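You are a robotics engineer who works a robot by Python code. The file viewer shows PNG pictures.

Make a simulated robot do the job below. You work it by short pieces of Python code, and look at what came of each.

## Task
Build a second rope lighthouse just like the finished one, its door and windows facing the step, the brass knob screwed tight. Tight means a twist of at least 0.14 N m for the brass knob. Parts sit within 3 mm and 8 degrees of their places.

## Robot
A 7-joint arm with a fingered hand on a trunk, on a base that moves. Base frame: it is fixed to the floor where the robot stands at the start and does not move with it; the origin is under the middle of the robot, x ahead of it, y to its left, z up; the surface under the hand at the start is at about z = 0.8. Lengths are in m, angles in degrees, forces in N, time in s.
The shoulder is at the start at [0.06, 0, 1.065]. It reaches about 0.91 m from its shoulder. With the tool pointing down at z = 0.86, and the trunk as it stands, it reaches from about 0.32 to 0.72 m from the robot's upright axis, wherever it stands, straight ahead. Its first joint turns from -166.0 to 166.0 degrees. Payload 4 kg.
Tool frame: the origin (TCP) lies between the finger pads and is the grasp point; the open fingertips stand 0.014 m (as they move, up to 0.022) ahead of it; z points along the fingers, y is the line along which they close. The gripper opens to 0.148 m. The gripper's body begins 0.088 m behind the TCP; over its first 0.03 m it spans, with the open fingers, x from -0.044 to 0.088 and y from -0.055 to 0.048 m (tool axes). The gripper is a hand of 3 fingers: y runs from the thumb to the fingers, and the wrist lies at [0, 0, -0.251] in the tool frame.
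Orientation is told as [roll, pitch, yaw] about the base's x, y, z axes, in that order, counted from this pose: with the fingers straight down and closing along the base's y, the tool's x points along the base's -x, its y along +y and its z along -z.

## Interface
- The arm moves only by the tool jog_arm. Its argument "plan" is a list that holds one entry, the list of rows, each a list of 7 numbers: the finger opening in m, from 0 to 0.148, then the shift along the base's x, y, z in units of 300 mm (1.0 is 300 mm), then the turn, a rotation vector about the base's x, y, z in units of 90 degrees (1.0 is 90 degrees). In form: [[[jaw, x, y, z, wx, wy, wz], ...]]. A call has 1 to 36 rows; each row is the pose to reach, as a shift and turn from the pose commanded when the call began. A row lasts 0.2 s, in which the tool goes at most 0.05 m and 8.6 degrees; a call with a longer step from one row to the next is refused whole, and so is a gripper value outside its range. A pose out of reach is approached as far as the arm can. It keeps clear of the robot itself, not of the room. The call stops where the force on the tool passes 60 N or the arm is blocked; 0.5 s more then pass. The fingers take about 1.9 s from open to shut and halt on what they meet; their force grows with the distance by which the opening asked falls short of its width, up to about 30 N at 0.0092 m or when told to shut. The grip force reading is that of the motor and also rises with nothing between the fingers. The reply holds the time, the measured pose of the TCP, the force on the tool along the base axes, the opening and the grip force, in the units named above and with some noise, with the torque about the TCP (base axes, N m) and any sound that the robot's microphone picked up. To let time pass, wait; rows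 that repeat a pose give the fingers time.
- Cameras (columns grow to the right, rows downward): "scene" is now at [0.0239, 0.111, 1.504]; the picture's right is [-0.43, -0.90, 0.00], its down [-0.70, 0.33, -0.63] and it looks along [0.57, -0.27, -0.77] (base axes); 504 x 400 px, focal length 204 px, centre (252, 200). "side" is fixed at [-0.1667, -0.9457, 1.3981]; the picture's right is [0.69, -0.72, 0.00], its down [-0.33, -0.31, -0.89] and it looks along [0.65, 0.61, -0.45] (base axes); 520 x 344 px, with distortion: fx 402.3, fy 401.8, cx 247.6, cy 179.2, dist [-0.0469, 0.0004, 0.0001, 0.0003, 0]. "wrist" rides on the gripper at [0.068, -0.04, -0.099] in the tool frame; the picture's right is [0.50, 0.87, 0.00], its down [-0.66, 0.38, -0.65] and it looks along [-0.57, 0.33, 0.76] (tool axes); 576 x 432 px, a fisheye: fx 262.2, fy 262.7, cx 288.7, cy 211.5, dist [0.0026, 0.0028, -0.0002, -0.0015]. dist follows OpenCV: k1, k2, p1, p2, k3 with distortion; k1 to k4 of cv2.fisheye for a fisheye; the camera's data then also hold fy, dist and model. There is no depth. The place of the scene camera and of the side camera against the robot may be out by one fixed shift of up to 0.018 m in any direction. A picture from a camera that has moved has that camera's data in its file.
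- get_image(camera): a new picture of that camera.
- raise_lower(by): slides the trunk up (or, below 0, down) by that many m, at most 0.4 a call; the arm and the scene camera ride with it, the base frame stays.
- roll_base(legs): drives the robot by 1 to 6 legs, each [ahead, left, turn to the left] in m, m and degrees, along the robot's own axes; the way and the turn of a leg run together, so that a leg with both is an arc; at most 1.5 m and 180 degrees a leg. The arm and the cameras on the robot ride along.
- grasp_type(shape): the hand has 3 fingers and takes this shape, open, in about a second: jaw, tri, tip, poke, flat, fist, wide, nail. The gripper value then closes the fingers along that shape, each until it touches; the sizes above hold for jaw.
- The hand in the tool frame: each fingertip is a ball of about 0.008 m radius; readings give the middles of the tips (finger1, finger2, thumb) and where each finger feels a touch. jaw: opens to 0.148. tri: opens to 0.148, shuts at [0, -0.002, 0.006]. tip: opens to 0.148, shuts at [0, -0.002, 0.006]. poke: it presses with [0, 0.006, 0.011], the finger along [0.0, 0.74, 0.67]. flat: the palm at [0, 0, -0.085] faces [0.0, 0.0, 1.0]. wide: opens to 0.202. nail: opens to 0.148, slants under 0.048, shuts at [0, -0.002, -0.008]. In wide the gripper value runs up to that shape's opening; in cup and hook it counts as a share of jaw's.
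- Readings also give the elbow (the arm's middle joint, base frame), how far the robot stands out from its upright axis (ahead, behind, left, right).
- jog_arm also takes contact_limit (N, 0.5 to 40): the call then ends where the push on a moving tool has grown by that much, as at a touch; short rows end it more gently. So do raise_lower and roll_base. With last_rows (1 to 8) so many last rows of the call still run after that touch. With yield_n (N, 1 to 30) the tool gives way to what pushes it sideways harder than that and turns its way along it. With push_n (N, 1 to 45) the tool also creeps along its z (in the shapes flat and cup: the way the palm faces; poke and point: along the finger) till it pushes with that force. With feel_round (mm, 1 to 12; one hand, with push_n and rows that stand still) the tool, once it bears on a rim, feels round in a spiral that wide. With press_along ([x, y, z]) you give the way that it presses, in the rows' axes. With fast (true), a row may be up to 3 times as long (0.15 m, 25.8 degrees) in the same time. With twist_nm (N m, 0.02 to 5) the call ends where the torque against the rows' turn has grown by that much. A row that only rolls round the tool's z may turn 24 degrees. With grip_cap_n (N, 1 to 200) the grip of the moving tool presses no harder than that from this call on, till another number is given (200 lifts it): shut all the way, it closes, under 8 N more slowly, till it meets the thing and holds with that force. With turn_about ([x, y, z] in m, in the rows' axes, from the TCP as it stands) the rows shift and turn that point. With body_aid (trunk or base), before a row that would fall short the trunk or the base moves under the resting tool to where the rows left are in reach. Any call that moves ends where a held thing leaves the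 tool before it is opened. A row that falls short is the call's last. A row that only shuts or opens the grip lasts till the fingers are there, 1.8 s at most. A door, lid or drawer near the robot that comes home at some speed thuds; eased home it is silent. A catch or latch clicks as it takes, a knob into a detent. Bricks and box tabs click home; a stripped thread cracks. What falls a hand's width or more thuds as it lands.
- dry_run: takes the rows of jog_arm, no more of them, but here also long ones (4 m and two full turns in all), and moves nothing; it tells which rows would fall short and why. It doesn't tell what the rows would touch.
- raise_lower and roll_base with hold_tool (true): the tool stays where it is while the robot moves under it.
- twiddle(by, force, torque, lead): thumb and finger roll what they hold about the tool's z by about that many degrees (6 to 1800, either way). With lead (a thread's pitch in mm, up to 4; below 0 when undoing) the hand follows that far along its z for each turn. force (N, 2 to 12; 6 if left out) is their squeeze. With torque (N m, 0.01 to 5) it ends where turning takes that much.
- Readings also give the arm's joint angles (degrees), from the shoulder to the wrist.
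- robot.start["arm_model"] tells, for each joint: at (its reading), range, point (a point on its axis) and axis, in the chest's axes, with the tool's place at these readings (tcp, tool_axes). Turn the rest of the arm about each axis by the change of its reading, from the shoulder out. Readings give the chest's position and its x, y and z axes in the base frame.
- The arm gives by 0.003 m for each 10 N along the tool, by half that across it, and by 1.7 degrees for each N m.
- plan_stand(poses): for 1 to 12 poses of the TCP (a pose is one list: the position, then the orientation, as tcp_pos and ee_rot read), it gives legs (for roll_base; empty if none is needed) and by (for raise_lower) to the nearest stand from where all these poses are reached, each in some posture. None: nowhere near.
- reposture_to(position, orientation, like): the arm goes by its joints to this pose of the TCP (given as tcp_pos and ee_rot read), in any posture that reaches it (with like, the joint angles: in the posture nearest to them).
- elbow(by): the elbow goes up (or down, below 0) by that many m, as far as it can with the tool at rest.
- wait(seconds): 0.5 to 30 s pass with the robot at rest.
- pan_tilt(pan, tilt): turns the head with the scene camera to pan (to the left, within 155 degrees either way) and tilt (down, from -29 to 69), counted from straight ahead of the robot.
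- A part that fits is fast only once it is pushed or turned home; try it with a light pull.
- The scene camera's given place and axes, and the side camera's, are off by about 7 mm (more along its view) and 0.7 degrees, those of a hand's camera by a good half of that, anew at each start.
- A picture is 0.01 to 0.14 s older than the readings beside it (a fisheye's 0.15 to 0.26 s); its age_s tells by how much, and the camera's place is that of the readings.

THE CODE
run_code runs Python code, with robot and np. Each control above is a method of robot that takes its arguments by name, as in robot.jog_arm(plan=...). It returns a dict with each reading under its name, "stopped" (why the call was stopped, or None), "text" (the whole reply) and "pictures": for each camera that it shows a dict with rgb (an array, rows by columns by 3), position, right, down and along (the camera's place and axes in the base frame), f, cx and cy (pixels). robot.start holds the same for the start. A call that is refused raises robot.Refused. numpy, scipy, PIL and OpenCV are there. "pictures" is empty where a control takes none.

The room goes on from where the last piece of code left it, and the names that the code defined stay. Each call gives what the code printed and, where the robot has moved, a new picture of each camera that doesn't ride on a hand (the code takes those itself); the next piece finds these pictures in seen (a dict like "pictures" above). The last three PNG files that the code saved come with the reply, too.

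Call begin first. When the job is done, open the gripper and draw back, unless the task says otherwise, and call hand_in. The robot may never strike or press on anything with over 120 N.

Request:
begin()

```text
The code runs in /workdir/runs/start0.
clock: 0.0
tcp_pos: [0.3762, -0.1238, 1.0934]
ee_rot: [0.0, 0.0, 0.0]
contact_force: [-0.1, 0.1, 0.9]
wrist_torque: [-0.01, 0.0, 0.02]
opening: 0.1478
grasp_force: 0.0
shape: jaw
fingertips: [[0.0712, 0.0417, 0.0061], [-0.0718, 0.0405, 0.0059], [-0.0002, -0.0826, 0.006]]
joint angles: [2.2, -3.1, -18.3, 109.7, -1.0, 73.3, -110.2]
elbow: [0.0758, -0.0128, 1.4035]
trunk travel left (down, up): [-0.5, 0.09]
robot x, y, heading: [0.001, 0.0012, 0.2]
stands out: [0.459, 0.285, 0.308, 0.261]
chest position: [-0.0001, -0.0, 1.0639]
chest axes: [[1.0, 0.0, 0.0], [0.0, 1.0, 0.0], [0.0, 0.0, 1.0]]
head pan, tilt: [-25.5, 50.6]
at 0 s; pictures: scene, side
```

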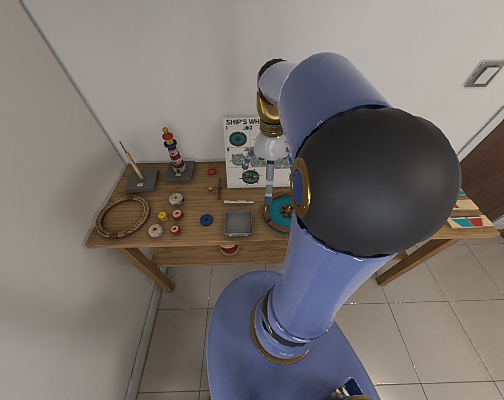

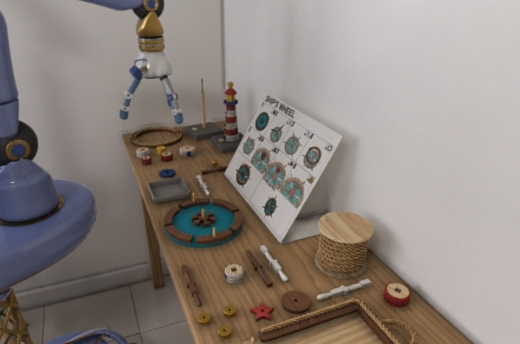

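```python
import json
from PIL import Image
s=robot.start
for k,v in s.items():
    if k not in('pictures',): print(k, v)
print({k:{kk:vv for kk,vv in v.items() if kk!='rgb'} for k,v in s['pictures'].items()})
r=robot.get_image(camera='wrist')
print(r.keys()); print({kk:vv for kk,vv in r['pictures']['wrist'].items() if kk!='rgb'})
Image.fromarray(r['pictures']['wrist']['rgb']).resize((1152,864),Image.LANCZOS).save('w.png')
Image.fromarray(s['pictures']['scene']['rgb']).crop((70,100,300,280)).resize((1150,900),Image.LANCZOS).save('s.png')
Image.fromarray(s['pictures']['side']['rgb']).crop((110,60,290,220)).resize((1080,960),Image.LANCZOS).save('d.png')
```

```text
stopped None
text clock: 0.0
tcp_pos: [0.3762, -0.1238, 1.0934]
ee_rot: [0.0, 0.0, 0.0]
contact_force: [-0.1, 0.1, 0.9]
wrist_torque: [-0.01, 0.0, 0.02]
opening: 0.1478
grasp_force: 0.0
shape: jaw
fingertips: [[0.0712, 0.0417, 0.0061], [-0.0718, 0.0405, 0.0059], [-0.0002, -0.0826, 0.006]]
joint angles: [2.2, -3.1, -18.3, 109.7, -1.0, 73.3, -110.2]
elbow: [0.0758, -0.0128, 1.4035]
trunk travel left (down, up): [-0.5, 0.09]
robot x, y, heading: [0.001, 0.0012, 0.2]
stands out: [0.459, 0.285, 0.308, 0.261]
chest position: [-0.0001, -0.0, 1.0639]
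chest axes: [[1.0, 0.0, 0.0], [0.0, 1.0, 0.0], [0.0, 0.0, 1.0]]
head pan, tilt: [-25.5, 50.6]
clock 0.0
tcp_pos [0.3762, -0.1238, 1.0934]
ee_rot [0.0, 0.0, 0.0]
contact_force [-0.1, 0.1, 0.9]
wrist_torque [-0.01, 0.0, 0.02]
opening 0.1478
grasp_force 0.0
shape jaw
fingertips [[0.0712, 0.0417, 0.0061], [-0.0718, 0.0405, 0.0059], [-0.0002, -0.0826, 0.006]]
joint angles [2.2, -3.1, -18.3, 109.7, -1.0, 73.3, -110.2]
elbow [0.0758, -0.0128, 1.4035]
trunk travel left (down, up) [-0.5, 0.09]
robot x, y, heading [0.001, 0.0012, 0.2]
stands out [0.459, 0.285, 0.308, 0.261]
chest position [-0.0001, -0.0, 1.0639]
chest axes [[1.0, 0.0, 0.0], [0.0, 1.0, 0.0], [0.0, 0.0, 1.0]]
head pan, tilt [-25.5, 50.6]
arm_model {'at': [2.19, -3.11, -18.34, 109.68, -1.02, 73.28, -110.22], 'range': [[-164.0, 164.0], [-84.0, 118.0], [-147.0, 147.0], [2.0, 147.0], [-164.0, 164.0], [-115.0, 115.0], [-172.0, 172.0]], 'point': [[0.06, 0.0, -0.1617], [0.06, 0.0, 0.0002], [0.0545, 0.0002, 0.101], [0.0759, -0.0122, 0.3382], [0.1785, -0.0507, 0.3434], [0.3761, -0.1234, 0.2801], [0.3761, -0.1234, 0.2101]], 'axis': [[0.0, 0.0, -1.0], [0.0383, 0.9993, 0.0], [-0.0543, 0.002, 0.9985], [0.3503, 0.9365, 0.0171], [0.8987, -0.3309, -0.2877], [0.3456, 0.9384, 0.0001], [0.0001, 0.0001, -1.0]], 'slides': [False, False, False, False, False, False, False], 'tcp': [0.3762, -0.1234, 0.0294], 'tool_axes': [[-1.0, -0.0001, -0.0001], [-0.0001, 1.0, 0.0001], [0.0001, 0.0001, -1.0]]}
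{'scene': {'position': array([0.0239, 0.111 , 1.504 ]), 'right': array([-0.4304, -0.9026,  0.    ]), 'down': array([-0.6979,  0.3328, -0.6342]), 'along': array([ 0.5724, -0.273 , -0.7732]), 'f': 203.5, 'cx': 252.0, 'cy': 200.0, 'age_s': 0.045}, 'wrist': {'position': array([ 0.3066, -0.162 ,  1.1945]), 'right': array([-0.5004,  0.8658, -0.0014]), 'down': array([0.6538, 0.3789, 0.655 ]), 'along': array([ 0.5675,  0.3269, -0.7556]), 'f': 262.2, 'cx': 288.7, 'cy': 211.5, 'fy': 262.7, 'dist': array([ 0.0026,  0.0028, -0.0002, -0.0015]), 'model': 'fisheye', 'age_s': 0.231}, 'side': {'position': array([-0.1667, -0.9457,  1.3981]), 'right': array([ 0.6892, -0.7246,  0.    ]), 'down': array([-0.3285, -0.3124, -0.8913]), 'along': array([ 0.6459,  0.6143, -0.4534]), 'f': 402.3, 'cx': 247.6, 'cy': 179.2, 'fy': 401.8, 'dist': array([-0.0469,  0.0004,  0.0001,  0.0003,  0.    ]), 'model': 'radial', 'age_s': 0.116}}
dict_keys(['stopped', 'text', 'taken', 'pictures'])
{'position': array([ 0.3066, -0.162 ,  1.1945]), 'right': array([-0.5004,  0.8658, -0.0014]), 'down': array([0.6538, 0.3789, 0.655 ]), 'along': array([ 0.5675,  0.3269, -0.7556]), 'f': 262.2, 'cx': 288.7, 'cy': 211.5, 'fy': 262.7, 'dist': array([ 0.0026,  0.0028, -0.0002, -0.0015]), 'model': 'fisheye', 'age_s': 0.231}
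at 0 s; pictures: w.png, s.png, d.png
```

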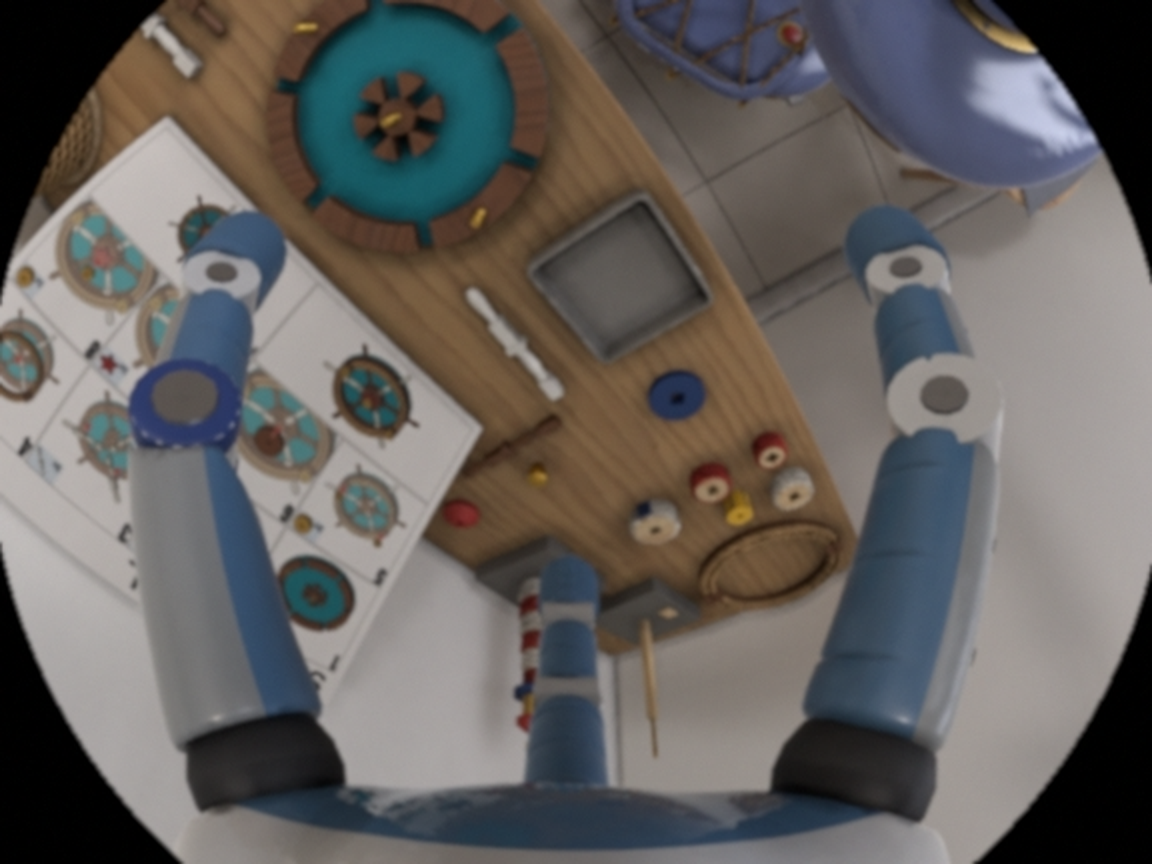

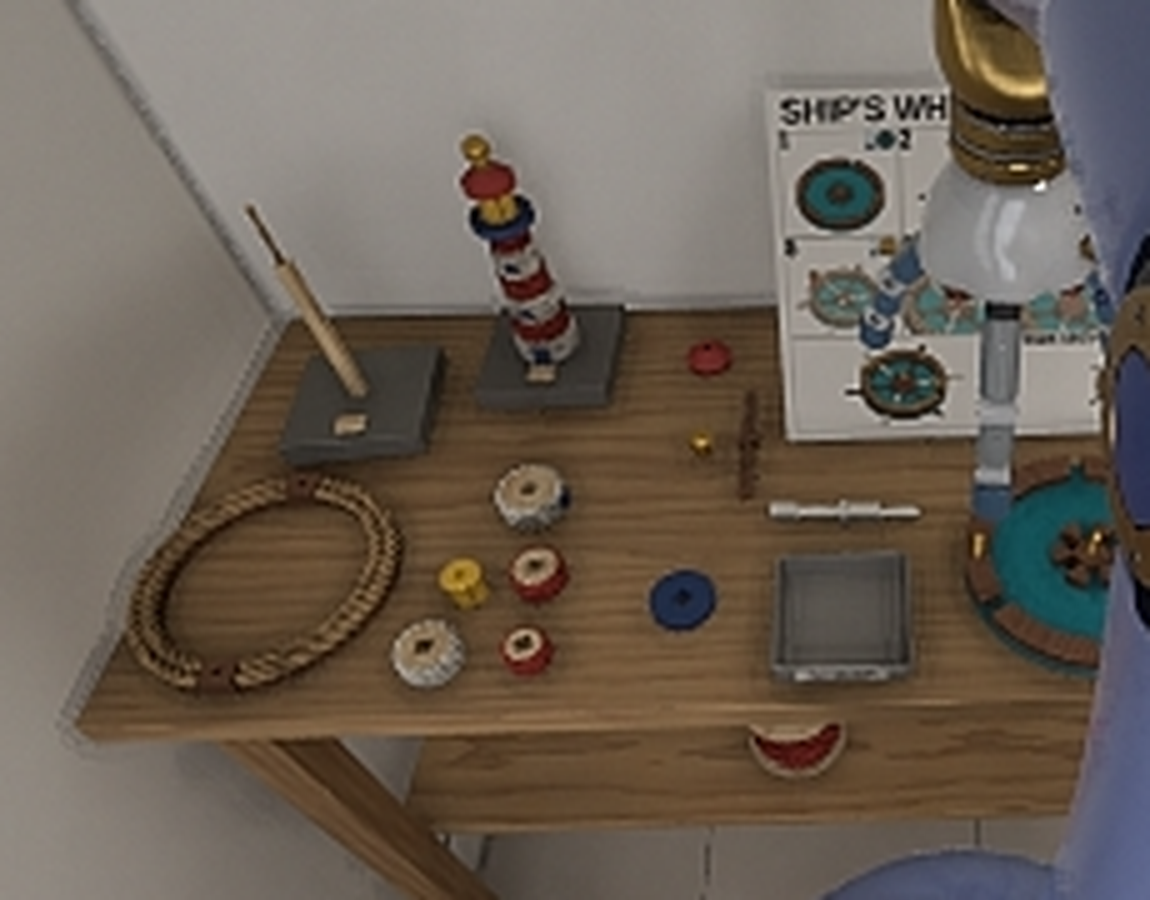

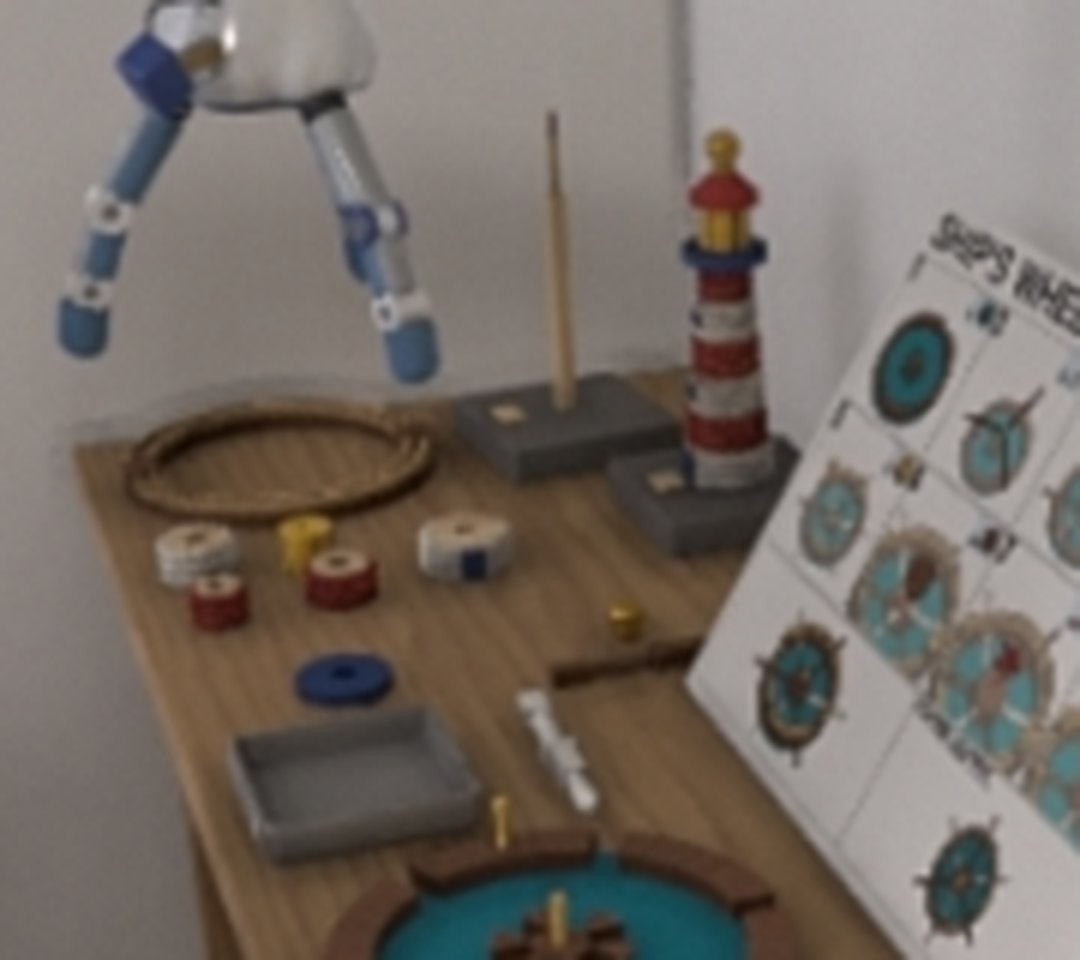

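```python
import cv2, time
from scipy.spatial.transform import Rotation as Rot
from PIL import Image, ImageDraw
def ray(c,u,v):
    fy=c.get('fy',c['f'])
    K=np.array([[c['f'],0,c['cx']],[0,fy,c['cy']],[0,0,1.]])
    p=np.array([[[u,v]]],float)
    m=c.get('model')
    if m=='fisheye':
        x=(u-c['cx'])/c['f']; y=(v-c['cy'])/fy; rd=np.hypot(x,y); k=c['dist']; th=rd
        for i in range(20):
            th=rd/(1+k[0]*th**2+k[1]*th**4+k[2]*th**6+k[3]*th**8)
        d=np.array([x/max(rd,1e-9)*np.sin(th),y/max(rd,1e-9)*np.sin(th),np.cos(th)])
    elif m=='radial':
        q=cv2.undistortPoints(p,K,np.array(c['dist']))[0,0]; d=np.array([q[0],q[1],1])
    else:
        d=np.array([(u-c['cx'])/c['f'],(v-c['cy'])/fy,1])
    w=d[0]*np.array(c['right'])+d[1]*np.array(c['down'])+d[2]*np.array(c['along'])
    return w/np.linalg.norm(w)
def onz(c,u,v,z):
    d=ray(c,u,v); p=np.array(c['position']); return p+d*(z-p[2])/d[2]
def proj(c,P):
    P=np.atleast_2d(np.array(P,float))-np.array(c['position'])
    X=P@np.array(c['right']);Y=P@np.array(c['down']);Z=P@np.array(c['along'])
    m=c.get('model'); fy=c.get('fy',c['f'])
    if m=='fisheye':
        r=np.hypot(X,Y); th=np.arctan2(r,Z); k=c['dist']
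        td=th*(1+k[0]*th**2+k[1]*th**4+k[2]*th**6+k[3]*th**8)
        x=X/np.maximum(r,1e-12)*td; y=Y/np.maximum(r,1e-12)*td
    else:
        x=X/Z;y=Y/Z
        if m=='radial':
            k=c['dist'];r2=x*x+y*y;g=1+k[0]*r2+k[1]*r2**2+k[4]*r2**3
            x,y=x*g+2*k[2]*x*y+k[3]*(r2+2*x*x),y*g+k[2]*(r2+2*y*y)+2*k[3]*x*y
    return np.stack([c['f']*x+c['cx'],fy*y+c['cy']],1)
def tri(obs):
    A=np.zeros((3,3));b=np.zeros(3)
    for c,u,v in obs:
        d=ray(c,u,v);M=np.eye(3)-np.outer(d,d);A+=M;b+=M@np.array(c['position'])
    P=np.linalg.solve(A,b)
    return P,[np.round(proj(c,P)[0]-[u,v],1) for c,u,v in obs]
def crop(c,box,sc,name):
    Image.fromarray(c['rgb']).crop(box).resize((int((box[2]-box[0])*sc),int((box[3]-box[1])*sc)),Image.BICUBIC).save(name)
np.set_printoptions(precision=4,suppress=True,linewidth=160)
S=s['pictures']['scene'];D=s['pictures']['side'];W=s['pictures']['wrist']
def sc(u,v): return (S,70+u/5-.5,100+v/5-.5)
def sd(u,v): return (D,110+u/6-.5,60+v/6-.5)
def wr(u,v): return (W,u/2-.5,v/2-.5)
for n,o in dict(rodtip=[sc(250,207),sd(552,113),wr(656,757)],rodbase=[sc(360,392),sd(566,405)],knobtop=[sc(476,148),sd(722,148)],door=[sc(530,488),sd(464,527),wr(656,527)],w2=[sc(425,645),sd(196,538),wr(793,494)],r1=[sc(536,566),sd(341,562),wr(712,489)],r2=[sc(525,642),sd(220,584),wr(772,457)],yel=[sc(462,574),sd(306,526),wr(739,515)],blue=[sc(683,597),sd(343,672),wr(678,398)],knob=[sc(702,442),sd(625,620),wr(538,475)],roof=[sc(709,355),wr(462,514)]).items():
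    print(n,*tri(o))
for n,(u,v) in dict(w3=(234,269),r3=(397,290),spool=(346,225)).items(): print(n,onz(D,u,v,0.825))
for u,v in [(75,735),(290,315),(1100,700)]: print(onz(*sc(u,v),0.8))
crop(D,(160,190,520,344),3.5,'d.png')
crop(S,(380,150,504,280),7,'s.png')
```

```text
rodtip [0.8652 0.2828 1.0357] [array([ 0.4, -0.4]), array([ 0.9, -0. ]), array([ 2. , -0.5])]
rodbase [0.8615 0.2832 0.8337] [array([0.1, 0.2]), array([ 0.2, -0.2])]
knobtop [0.8504 0.1099 1.0453] [array([0.1, 0.6]), array([ 0.3, -0.5])]
door [0.678  0.1623 0.8274] [array([1. , 0.5]), array([1.1, 0.8]), array([2.4, 2.6])]
w2 [0.5557 0.2706 0.8259] [array([0.8, 0.5]), array([1.1, 0.9]), array([2.1, 2.4])]
r1 [0.5948 0.1766 0.8259] [array([0.8, 0.4]), array([0.9, 0.8]), array([2.1, 2.3])]
r2 [0.5247 0.2003 0.8271] [array([0.8, 0.5]), array([0.7, 0.7]), array([1.6, 2.3])]
yel [0.6106 0.2326 0.8288] [array([0.7, 0.3]), array([1.1, 0.7]), array([2.2, 1.8])]
blue [0.5215 0.0758 0.8131] [array([1.1, 0.5]), array([1.1, 0.6]), array([2.6, 2.8])]
knob [0.6737 0.0084 0.8178] [array([1.2, 0.6]), array([ 1.5, -0. ]), array([3.2, 2. ])]
roof [ 0.8204 -0.0364  0.7855] [array([0.1, 0.6]), array([-0.6,  1.1])]
w3 [ 0.315  -0.4465  0.825 ]
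r3 [ 0.4973 -0.737   0.825 ]
spool [ 0.6356 -0.5321  0.825 ]
[0.6122 0.5296 0.8   ]
[1.0583 0.3447 0.8   ]
[ 0.3048 -0.1833  0.8   ]
at 0 s; pictures: d.png, s.png
```

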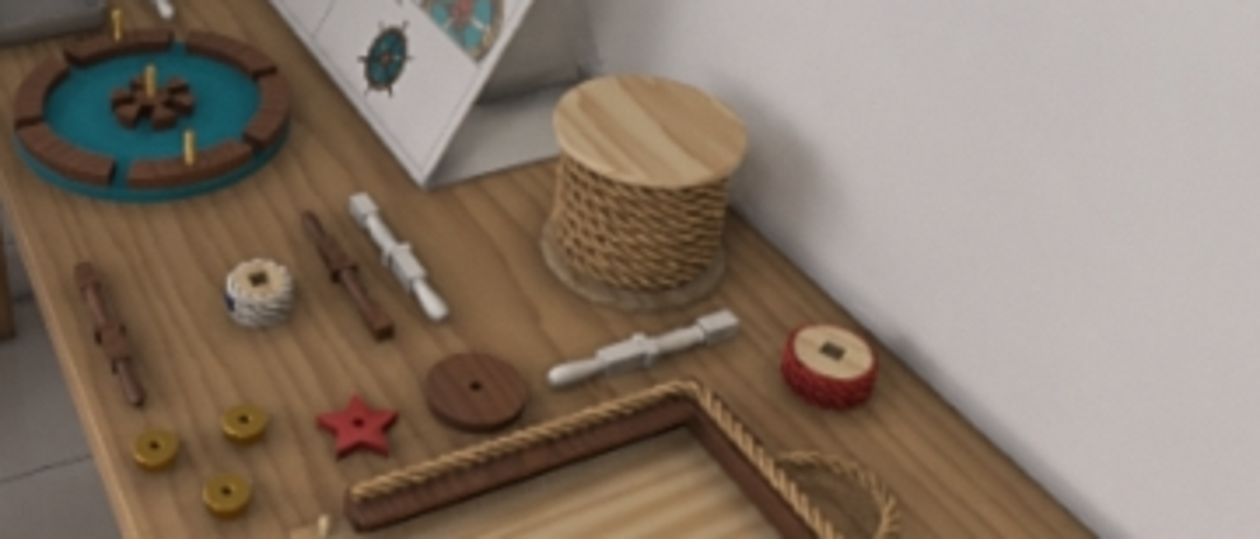

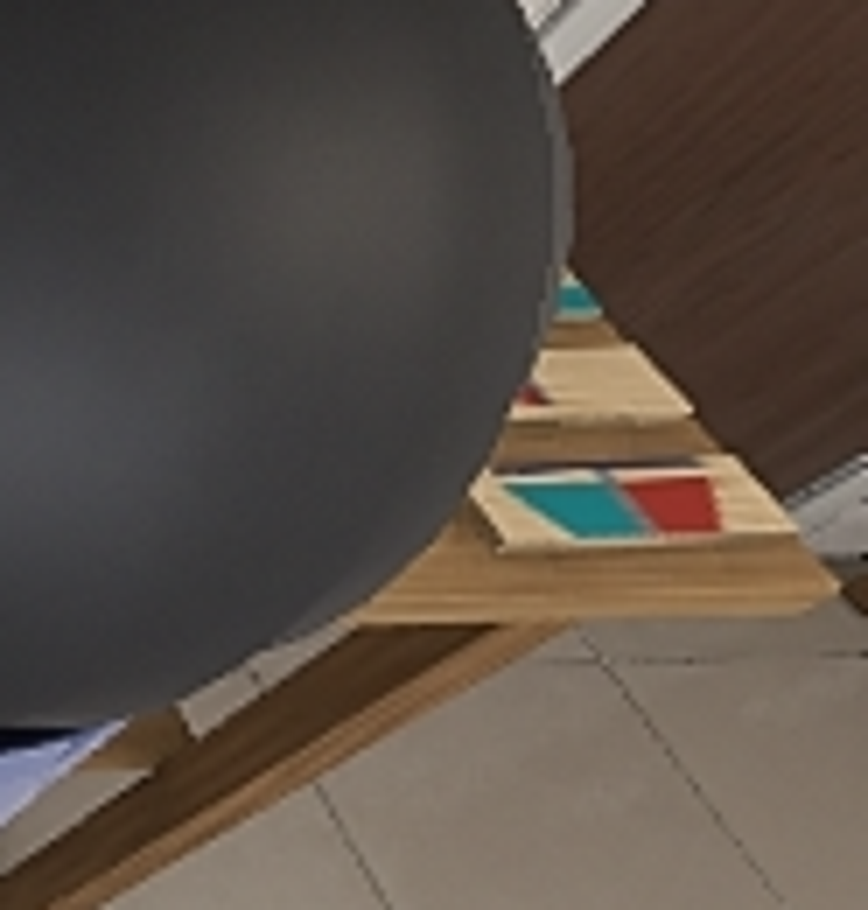

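```python
R0=np.diag([-1.,1,-1])
def Rof(e): return Rot.from_euler('xyz',e,degrees=True).as_matrix()@R0
def eof(R): return Rot.from_matrix(R@R0.T).as_euler('xyz',degrees=True)
G={'jaw':0.148,'r':s}
def upd(r):
    if 'tcp_pos' in r: G['r']=r
    return r
def brief(r=None):
    r=r or G['r']
    print('t',r['clock'],'pos',r['tcp_pos'],'rot',r['ee_rot'],'F',r['contact_force'],'T',r['wrist_torque'],'open',r['opening'],'gf',r['grasp_force'],'stop',r['stopped'])
def grip(w,n=2,**k):
    G['jaw']=w
    return upd(robot.jog_arm(plan=[[[w,0,0,0,0,0,0]]*n],**k))
for w in [0.11,0.08,0.06,0.04,0.02,0.005]:
    r=grip(w); print(w,r['opening'],r['fingertips'])
print(r['text']); print(r.keys())
grip(0.148)
ims=[]
for p,t in [(30,69),(80,60),(0,45)]:
    r=robot.pan_tilt(pan=p,tilt=t); 
    c=robot.get_image(camera='scene')['pictures']['scene']; ims.append(c)
Image.fromarray(np.hstack([c['rgb'] for c in ims])).save('s.png')
```

```text
0.11 0.1086 [[0.054, 0.0322, 0.0059], [-0.0541, 0.0323, 0.0064], [-0.0003, -0.0628, 0.006]]
0.08 0.0799 [[0.0405, 0.0238, 0.0061], [-0.0408, 0.0242, 0.0061], [0.0003, -0.0484, 0.0052]]
0.06 0.0587 [[0.0318, 0.0186, 0.006], [-0.0323, 0.0191, 0.0059], [-0.0002, -0.0377, 0.0063]]
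0.04 0.0403 [[0.0226, 0.0137, 0.0049], [-0.0225, 0.0131, 0.0053], [-0.0001, -0.0264, 0.0064]]
0.02 0.0197 [[0.0155, 0.0089, 0.0059], [-0.0164, 0.0097, 0.0061], [0.0006, -0.0177, 0.0066]]
0.005 0.0064 [[0.0064, 0.0038, 0.0036], [-0.0067, 0.0044, 0.0036], [0.0002, -0.0081, 0.005]]
clock: 8.9
tcp_pos: [0.3762, -0.1238, 1.0934]
ee_rot: [0.0, 0.0, 0.0]
contact_force: [0.6, 0.2, -0.1]
mean force: [0.03, 0.01, -0.03]
wrist_torque: [0.0, 0.01, 0.01]
opening: 0.0064
grasp_force: 0.1
shape: jaw
fingertips: [[0.0064, 0.0038, 0.0036], [-0.0067, 0.0044, 0.0036], [0.0002, -0.0081, 0.005]]
joint angles: [2.2, -3.1, -18.3, 109.7, -1.0, 73.3, -110.2]
elbow: [0.0758, -0.0128, 1.4035]
joints allow a turn about the tool's z of: [280.0, -60.0]
trunk travel left (down, up): [-0.5, 0.09]
robot x, y, heading: [0.001, 0.0012, 0.2]
stands out: [0.428, 0.285, 0.308, 0.261]
chest position: [-0.0001, -0.0, 1.0639]
chest axes: [[1.0, 0.0, 0.0], [0.0, 1.0, 0.0], [0.0, 0.0, 1.0]]
head pan, tilt: [-25.5, 50.6]
dict_keys(['stopped', 'text', 'clock', 'tcp_pos', 'ee_rot', 'contact_force', 'mean force', 'wrist_torque', 'opening', 'grasp_force', 'shape', 'fingertips', 'joint angles', 'elbow', "joints allow a turn about the tool's z of", 'trunk travel left (down, up)', 'robot x, y, heading', 'stands out', 'chest position', 'chest axes', 'head pan, tilt', 'pictures'])
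at 16 s; pictures: scene, side, s.png
```

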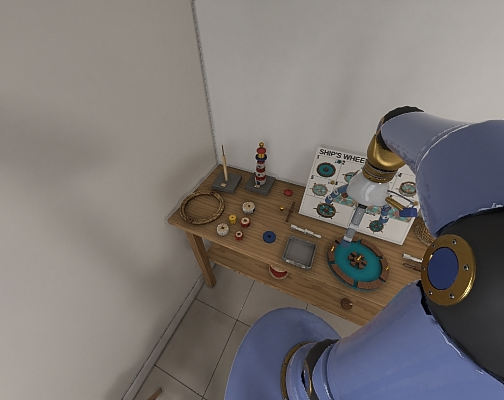

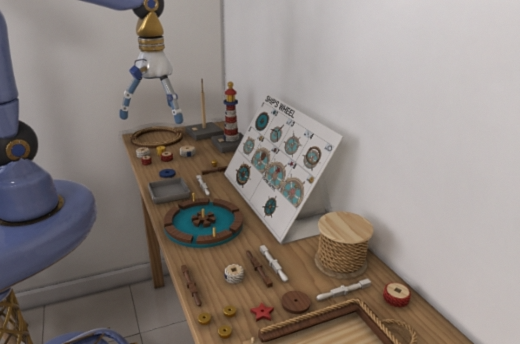

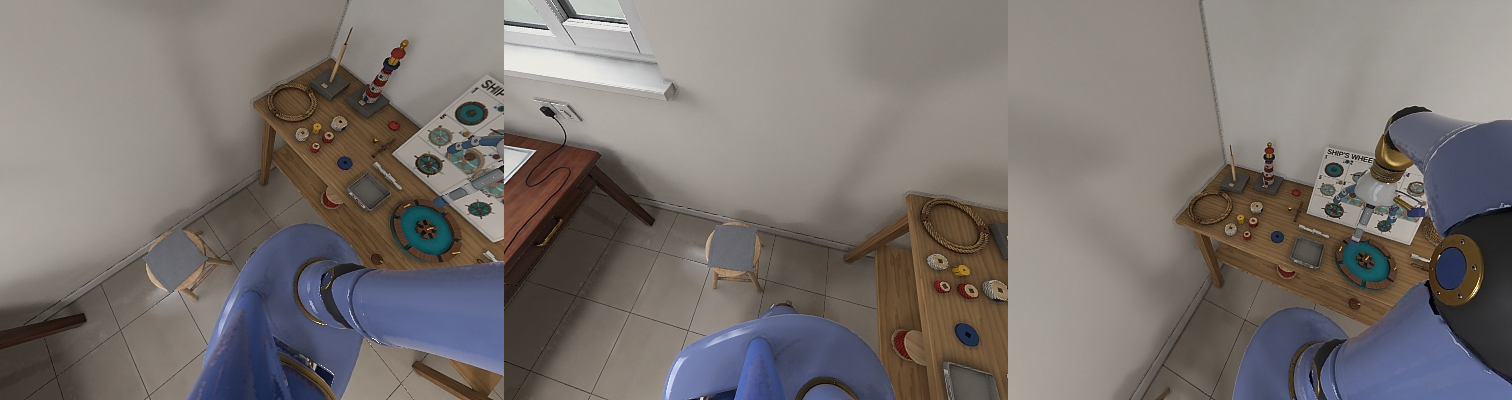

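```python
c=ims[1]
ang=np.radians(-23.3); A=np.array([np.cos(ang),np.sin(ang)]); L=np.array([-A[1],A[0]])
def al(P): return np.array([P[:2]@A,P[:2]@L])
for n,(u,v,z) in dict(stoolleg1=(713-504,290,0),stoolleg2=(760-504,292,0),wall1=(660-504,209,0),wall2=(840-504,250,0),tleg=(848-504,260,0),desk=(652-504,224,0),tcorner=(906-504,193,0.8),tedge=(930-504,395,0.8)).items():
    P=onz(c,u,v,z); print(n,P,al(P))
def pose():
    r=G['r']; return np.array(r['tcp_pos']),Rof(r['ee_rot'])
def rows_to(pos=None,rot=None,jaw=None,step=0.04,astep=7.5,hold=1):
    p,R=pose()
    d=np.zeros(3) if pos is None else np.array(pos,float)-p
    rv=np.zeros(3) if rot is None else np.degrees(Rot.from_matrix(Rof(rot)@R.T).as_rotvec())
    n=max(1,int(np.ceil(max(np.linalg.norm(d)/step,np.linalg.norm(rv)/astep))))
    j=G['jaw'] if jaw is None else jaw
    rows=[[j,*(d*i/n/0.3),*(rv*i/n/90)] for i in range(1,n+1)]
    return rows+[rows[-1]]*hold
def go(pos=None,rot=None,jaw=None,step=0.04,astep=7.5,hold=1,quiet=False,**k):
    rows=rows_to(pos,rot,jaw,step,astep,hold)
    if jaw is not None: G['jaw']=jaw
    assert len(rows)<=36,len(rows)
    r=upd(robot.jog_arm(plan=[[[float(x) for x in q] for q in rows]],**k))
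    if not quiet or r['stopped']: brief(r)
    return r
def rel(d,rv=(0,0,0),n=None,hold=1,step=0.03,quiet=False,**k):
    d=np.array(d,float);rv=np.array(rv,float)
    n=n or max(1,int(np.ceil(max(np.linalg.norm(d)/step,np.linalg.norm(rv)/7.5))))
    rows=[[G['jaw'],*(d*i/n/0.3),*(rv*i/n/90)] for i in range(1,n+1)]; rows+=[rows[-1]]*hold
    r=upd(robot.jog_arm(plan=[[[float(x) for x in q] for q in rows]],**k))
    if not quiet or r['stopped']: brief(r)
    return r
PIC={}
def snap(name,cam='wrist',save=True,sc=2,wait=0.5):
    if wait: upd(robot.wait(seconds=wait))
    c=robot.get_image(camera=cam)['pictures'][cam]; c=dict(c); c['tcp']=pose(); PIC[name]=c
    if save: Image.fromarray(c['rgb']).resize((c['rgb'].shape[1]*sc,c['rgb'].shape[0]*sc),Image.BICUBIC).save(name+'.png')
    return c
go([0.45,0.10,1.12],[0,0,0])
go([0.50,0.16,1.0],[0,0,-50])
snap('a1'); print(G['r']['text'])
```

```text
stoolleg1 [-0.3038  0.4368  0.    ] [-0.4518  0.281 ]
stoolleg2 [0.0056 0.37   0.    ] [-0.1412  0.342 ]
wall1 [-0.6916  1.1283  0.    ] [-1.0815  0.7627]
wall2 [0.6408 0.5474 0.    ] [0.372  0.7563]
tleg [0.6703 0.4681 0.    ] [0.4305 0.695 ]
desk [-0.746   1.0022  0.    ] [-1.0816  0.6254]
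tcorner [0.6179 0.5495 0.8   ] [0.3502 0.7491]
tedge [ 0.3563 -0.0133  0.8   ] [0.3325 0.1288]
t 18.1 pos [0.451, 0.101, 1.1194] rot [-0.1, 0.1, 0.0] F [0.2, 0.5, 0.4] T [0.03, 0.03, 0.0] open 0.1469 gf 0.1 stop None
t 19.9 pos [0.4987, 0.1598, 1.0008] rot [0.2, 0.0, -50.0] F [0.5, 0.1, 1.3] T [0.01, 0.02, -0.05] open 0.1469 gf 0.2 stop None
clock: 20.4
tcp_pos: [0.4987, 0.16, 1.0009]
ee_rot: [0.2, -0.1, -50.0]
contact_force: [0.0, 0.0, 0.1]
mean force: [0.35, -0.42, 0.32]
wrist_torque: [0.01, -0.02, 0.02]
opening: 0.1469
grasp_force: 0.0
shape: jaw
fingertips: [[0.0711, 0.0405, 0.0067], [-0.0716, 0.0416, 0.0064], [0.0001, -0.0821, 0.0059]]
joint angles: [-22.5, 22.1, -3.4, 94.5, 1.5, 63.2, -21.4]
elbow: [0.2094, 0.0555, 1.3656]
trunk travel left (down, up): [-0.5, 0.09]
robot x, y, heading: [0.001, 0.0012, 0.2]
stands out: [0.587, 0.285, 0.329, 0.261]
chest position: [0.0, 0.0001, 1.0639]
chest axes: [[1.0, 0.0, -0.0001], [0.0, 1.0, -0.0001], [0.0001, 0.0001, 1.0]]
head pan, tilt: [-0.1, 45.0]
at 20 s; pictures: scene, side, a1.png
```

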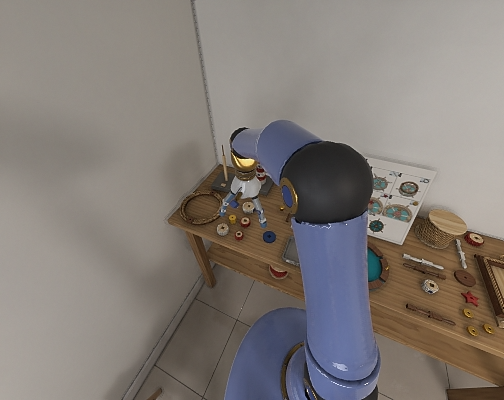

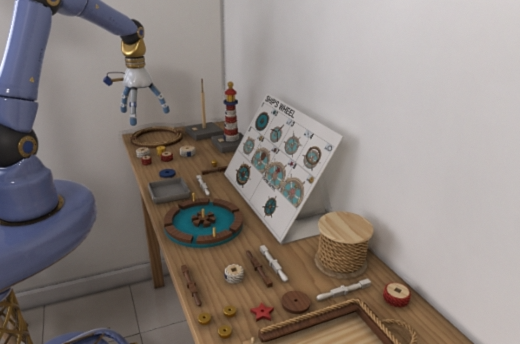

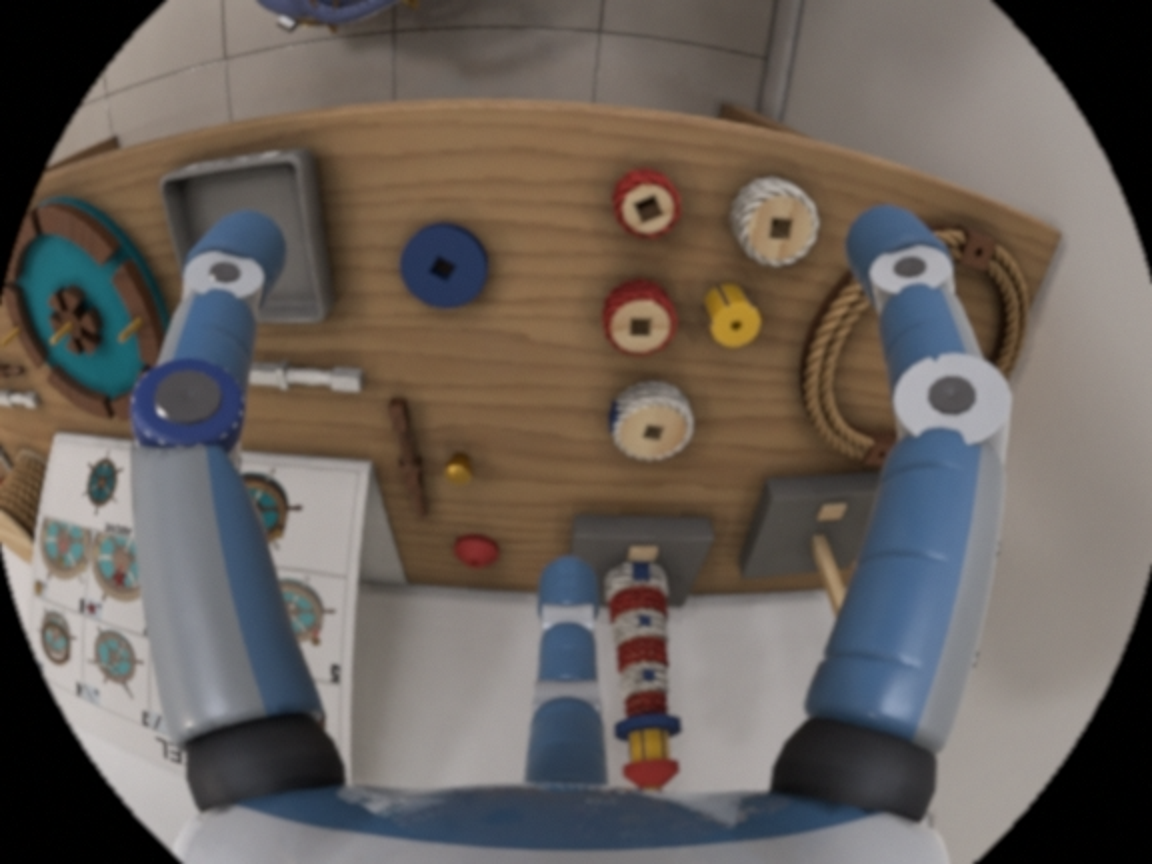

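```python
upd(robot.pan_tilt(pan=80,tilt=69)); c=snap('st','scene',sc=3)
upd(robot.pan_tilt(pan=140,tilt=60)); c=snap('st2','scene',sc=2)
print(PIC['st']['position'],PIC['st2']['position'])
go([0.42,0.2,1.0],[0,0,-130])
c=snap('a2')
```

```text
[-0.0485  0.2156  1.4788] [-0.1209  0.2024  1.4899]
t 27.7 pos [0.4204, 0.1999, 1.0005] rot [-0.3, 0.0, -130.2] F [-0.1, -0.6, 0.8] T [-0.01, 0.0, 0.01] open 0.1469 gf 0.0 stop None
at 28 s; pictures: scene, side, st.png, st2.png, a2.png
```

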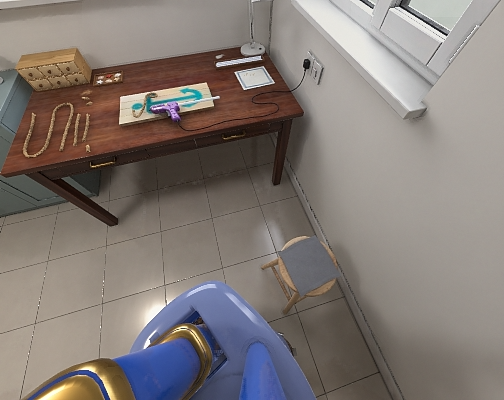

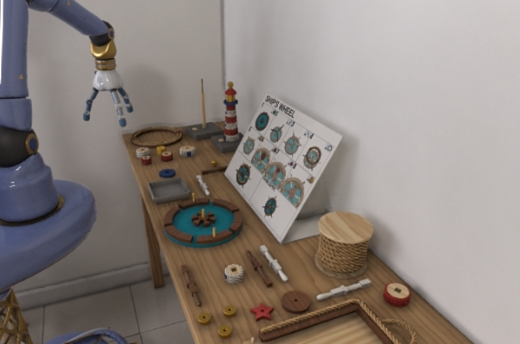

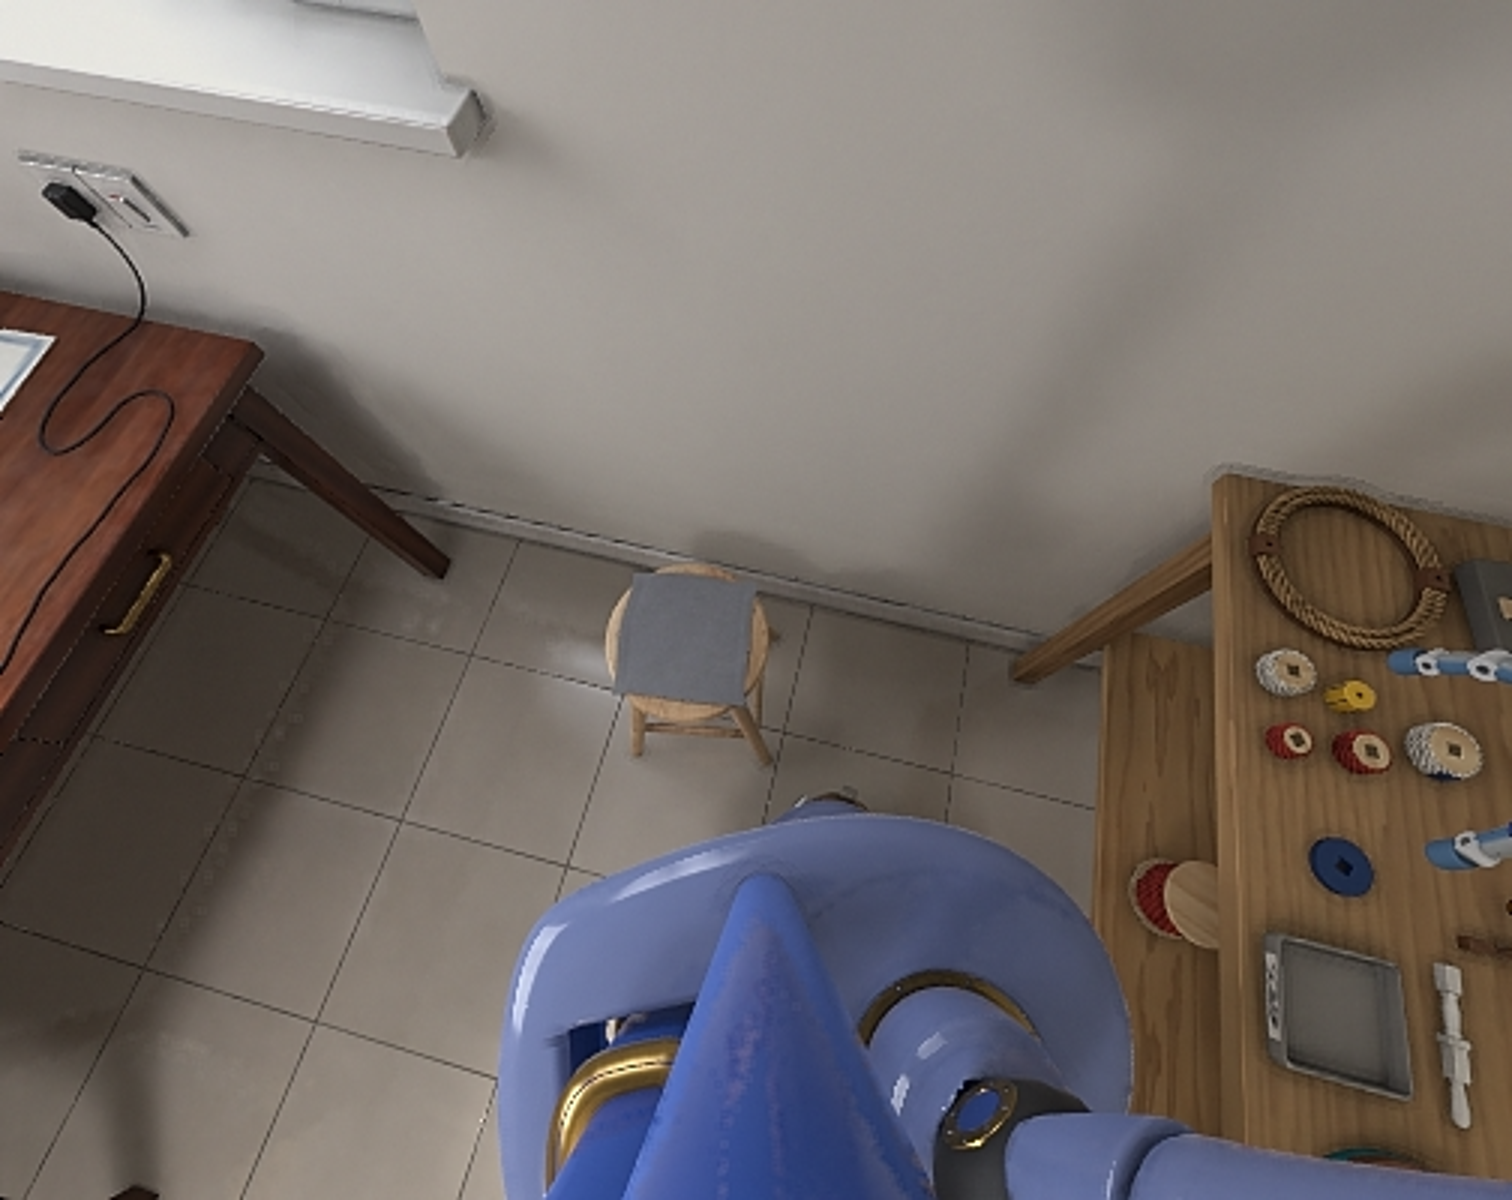

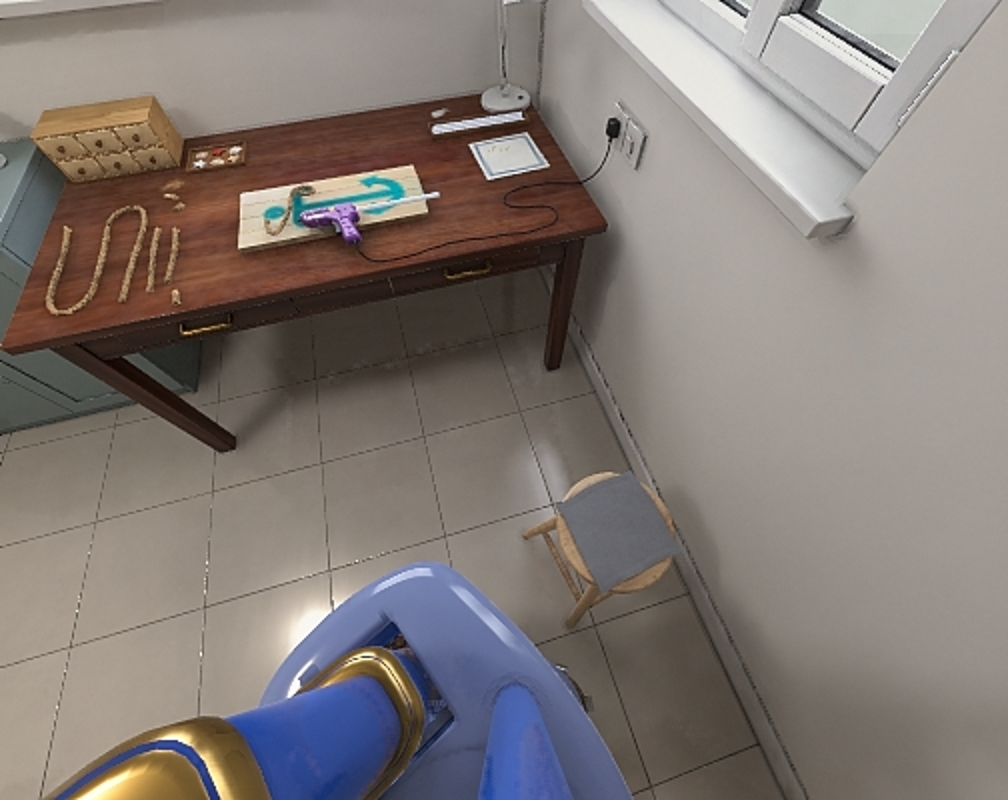

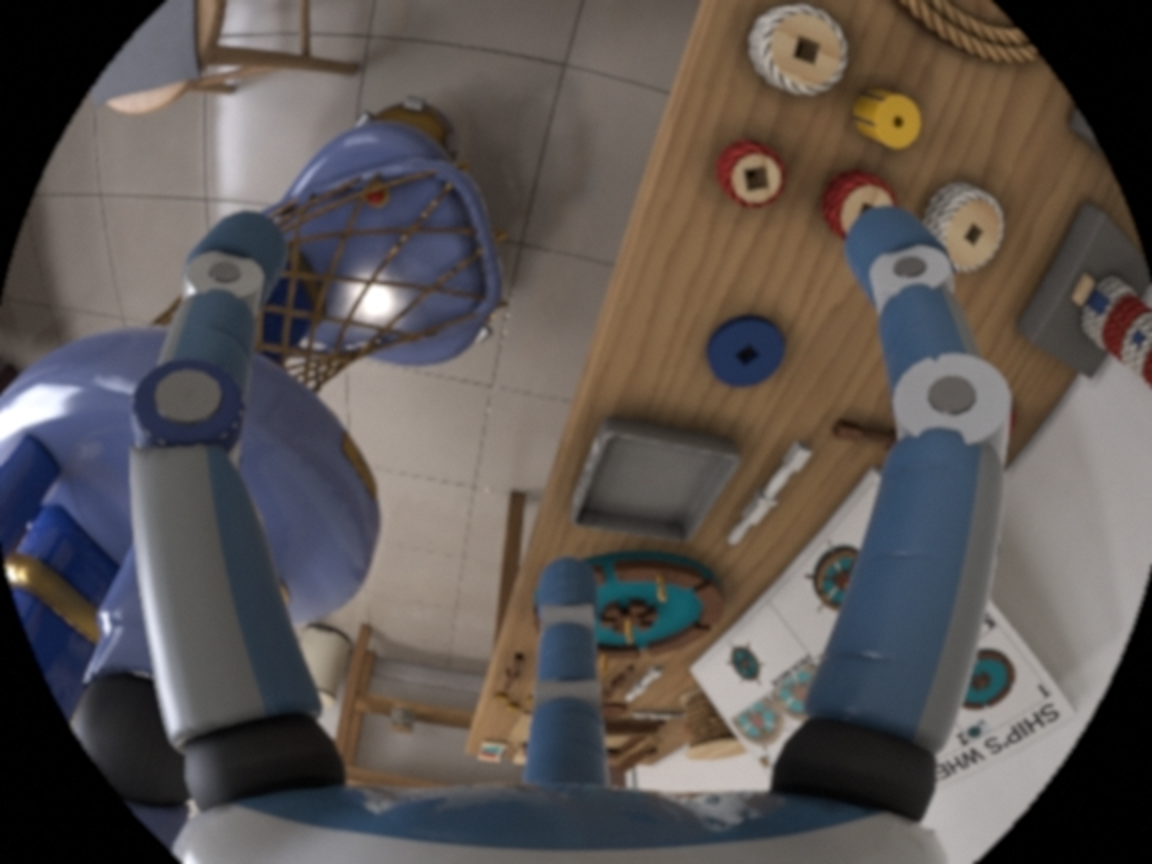

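```python
st=PIC['st'];st2=PIC['st2'];a2=PIC['a2']
def P3(c,u,v,k): return (c,(u+.5)/k-.5,(v+.5)/k-.5)
for n,o in dict(leg1=[P3(st,638,757,3),P3(st2,524,537,2)],leg2=[P3(st,768,765,3),P3(st2,570,626,2),P3(a2,358,68,2)],cloth1=[P3(st,615,693,3),P3(st2,557,503,2)],cloth2=[P3(st,742,706,3),P3(st2,600,590,2)],cloth3=[P3(st,757,588,3),P3(st2,680,550,2)]).items():
    P,e=tri(o); print(n,P,al(P),e)
for n,q in dict(wheel=P3(a2,415,100,2),wheelb=P3(a2,455,140,2),w2=P3(a2,490,338,2),front=P3(a2,503,280,2)).items(): print(n,onz(*q,0.08),onz(*q,0.25))
for u,v in [(96,212),(90,235),(75,255),(40,272),(10,283),(80,187)]:
    d=ray(D,u,v);p=D['position']; t=-(p[:2]-[0.0,0])@d[:2]/(d[:2]@d[:2]); Q=p+t*d; print(u,v,Q,np.hypot(*Q[:2]))
for u,v in [(1130,1040),(1090,910),(1000,840),(880,815),(700,838),(540,915),(500,1050)]:
    print(u,v,onz(*P3(st,u,v,3),0.83))
for u,v in [(380,520),(350,440),(340,600),(290,370)]:
    print(u,v,onz(*P3(a2,u,v,2),0.83))
print('shelf',[al(onz(*P3(st,1104,650,3),z)) for z in (0.2,0.3,0.4)])
print('tabletop edge',al(onz(*P3(st,1213,480,3),0.8)),al(onz(*P3(st,1222,1150,3),0.8)))
for n,(u,v) in dict(e1=(703,0),e2=(600,320),e3=(560,450)).items(): print(al(onz(*P3(a2,u,v,2),0.8)))
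print(robot.plan_stand(poses=[[0.865,0.283,1.08,0,0,-53],[0.865,0.283,0.96,0,0,-53],[0.68,0.16,0.82,0,0,-53],[0.52,0.08,0.81,0,0,-53]]))
```

```text
leg1 [-0.3401  0.4896 -0.2697] [-0.506   0.3151] [array([-0.2, -0.5]), array([-0.3,  0.5])]
leg2 [-0.0015  0.3674  0.0236] [-0.1467  0.3368] [array([-0.8,  0.4]), array([-0.4,  2. ]), array([-0.9, -2.4])]
cloth1 [-0.2799  0.5358  0.2883] [-0.469   0.3814] [array([-0.4, -0.9]), array([-0.5,  0.9])]
cloth2 [-0.0355  0.4656  0.2793] [-0.2168  0.4136] [array([-0.2, -0.5]), array([-0.3,  0.5])]
cloth3 [0.0341 0.6942 0.3217] [-0.2432  0.6511] [array([-0.4, -0.8]), array([-0.5,  0.9])]
wheel [0.1148 0.253  0.08  ] [0.1679 0.257  0.25  ]
wheelb [0.1701 0.1536 0.08  ] [0.214  0.1742 0.25  ]
w2 [ 0.1238 -0.2993  0.08  ] [ 0.1755 -0.2033  0.25  ]
front [ 0.1899 -0.163   0.08  ] [ 0.2306 -0.0897  0.25  ]
96 212 [ 0.1917 -0.0793  0.8698] 0.20741564386009959
90 235 [ 0.17   -0.065   0.8038] 0.18198553001821619
75 255 [ 0.1289 -0.0422  0.75  ] 0.13562837788903107
40 272 [ 0.0441 -0.0099  0.7249] 0.045177938973937785
10 283 [-0.026   0.0039  0.7234] 0.02626710624432834
80 187 [ 0.1707 -0.0654  0.944 ] 0.18282057332326335
1130 1040 [ 0.2496 -0.0064  0.83  ]
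1090 910 [0.2529 0.0985 0.83  ]
1000 840 [0.1882 0.173  0.83  ]
880 815 [0.077  0.2165 0.83  ]
700 838 [-0.1039  0.2267  0.83  ]
540 915 [-0.2632  0.1857  0.83  ]
500 1050 [-0.3032  0.0841  0.83  ]
380 520 [ 0.2032 -0.0319  0.83  ]
350 440 [0.2211 0.0609 0.83  ]
340 600 [ 0.0811 -0.1658  0.83  ]
290 370 [0.2038 0.1301 0.83  ]
shelf [array([0.5185, 0.7265]), array([0.4678, 0.6836]), array([0.4171, 0.6408])]
tabletop edge [0.3452 0.7355] [0.3286 0.024 ]
[0.3438 0.4722]
[0.3409 0.2642]
[0.34   0.1438]
{'stopped': None, 'text': 'legs: [[0.3, 0.225, 0.0], [0.0, 0.0, 60.0]]\nby: 0.0', 'legs': [[0.3, 0.225, 0.0], [0.0, 0.0, 60.0]], 'by': 0.0, 'pictures': {}}
at 28 s; pictures: scene, side
```

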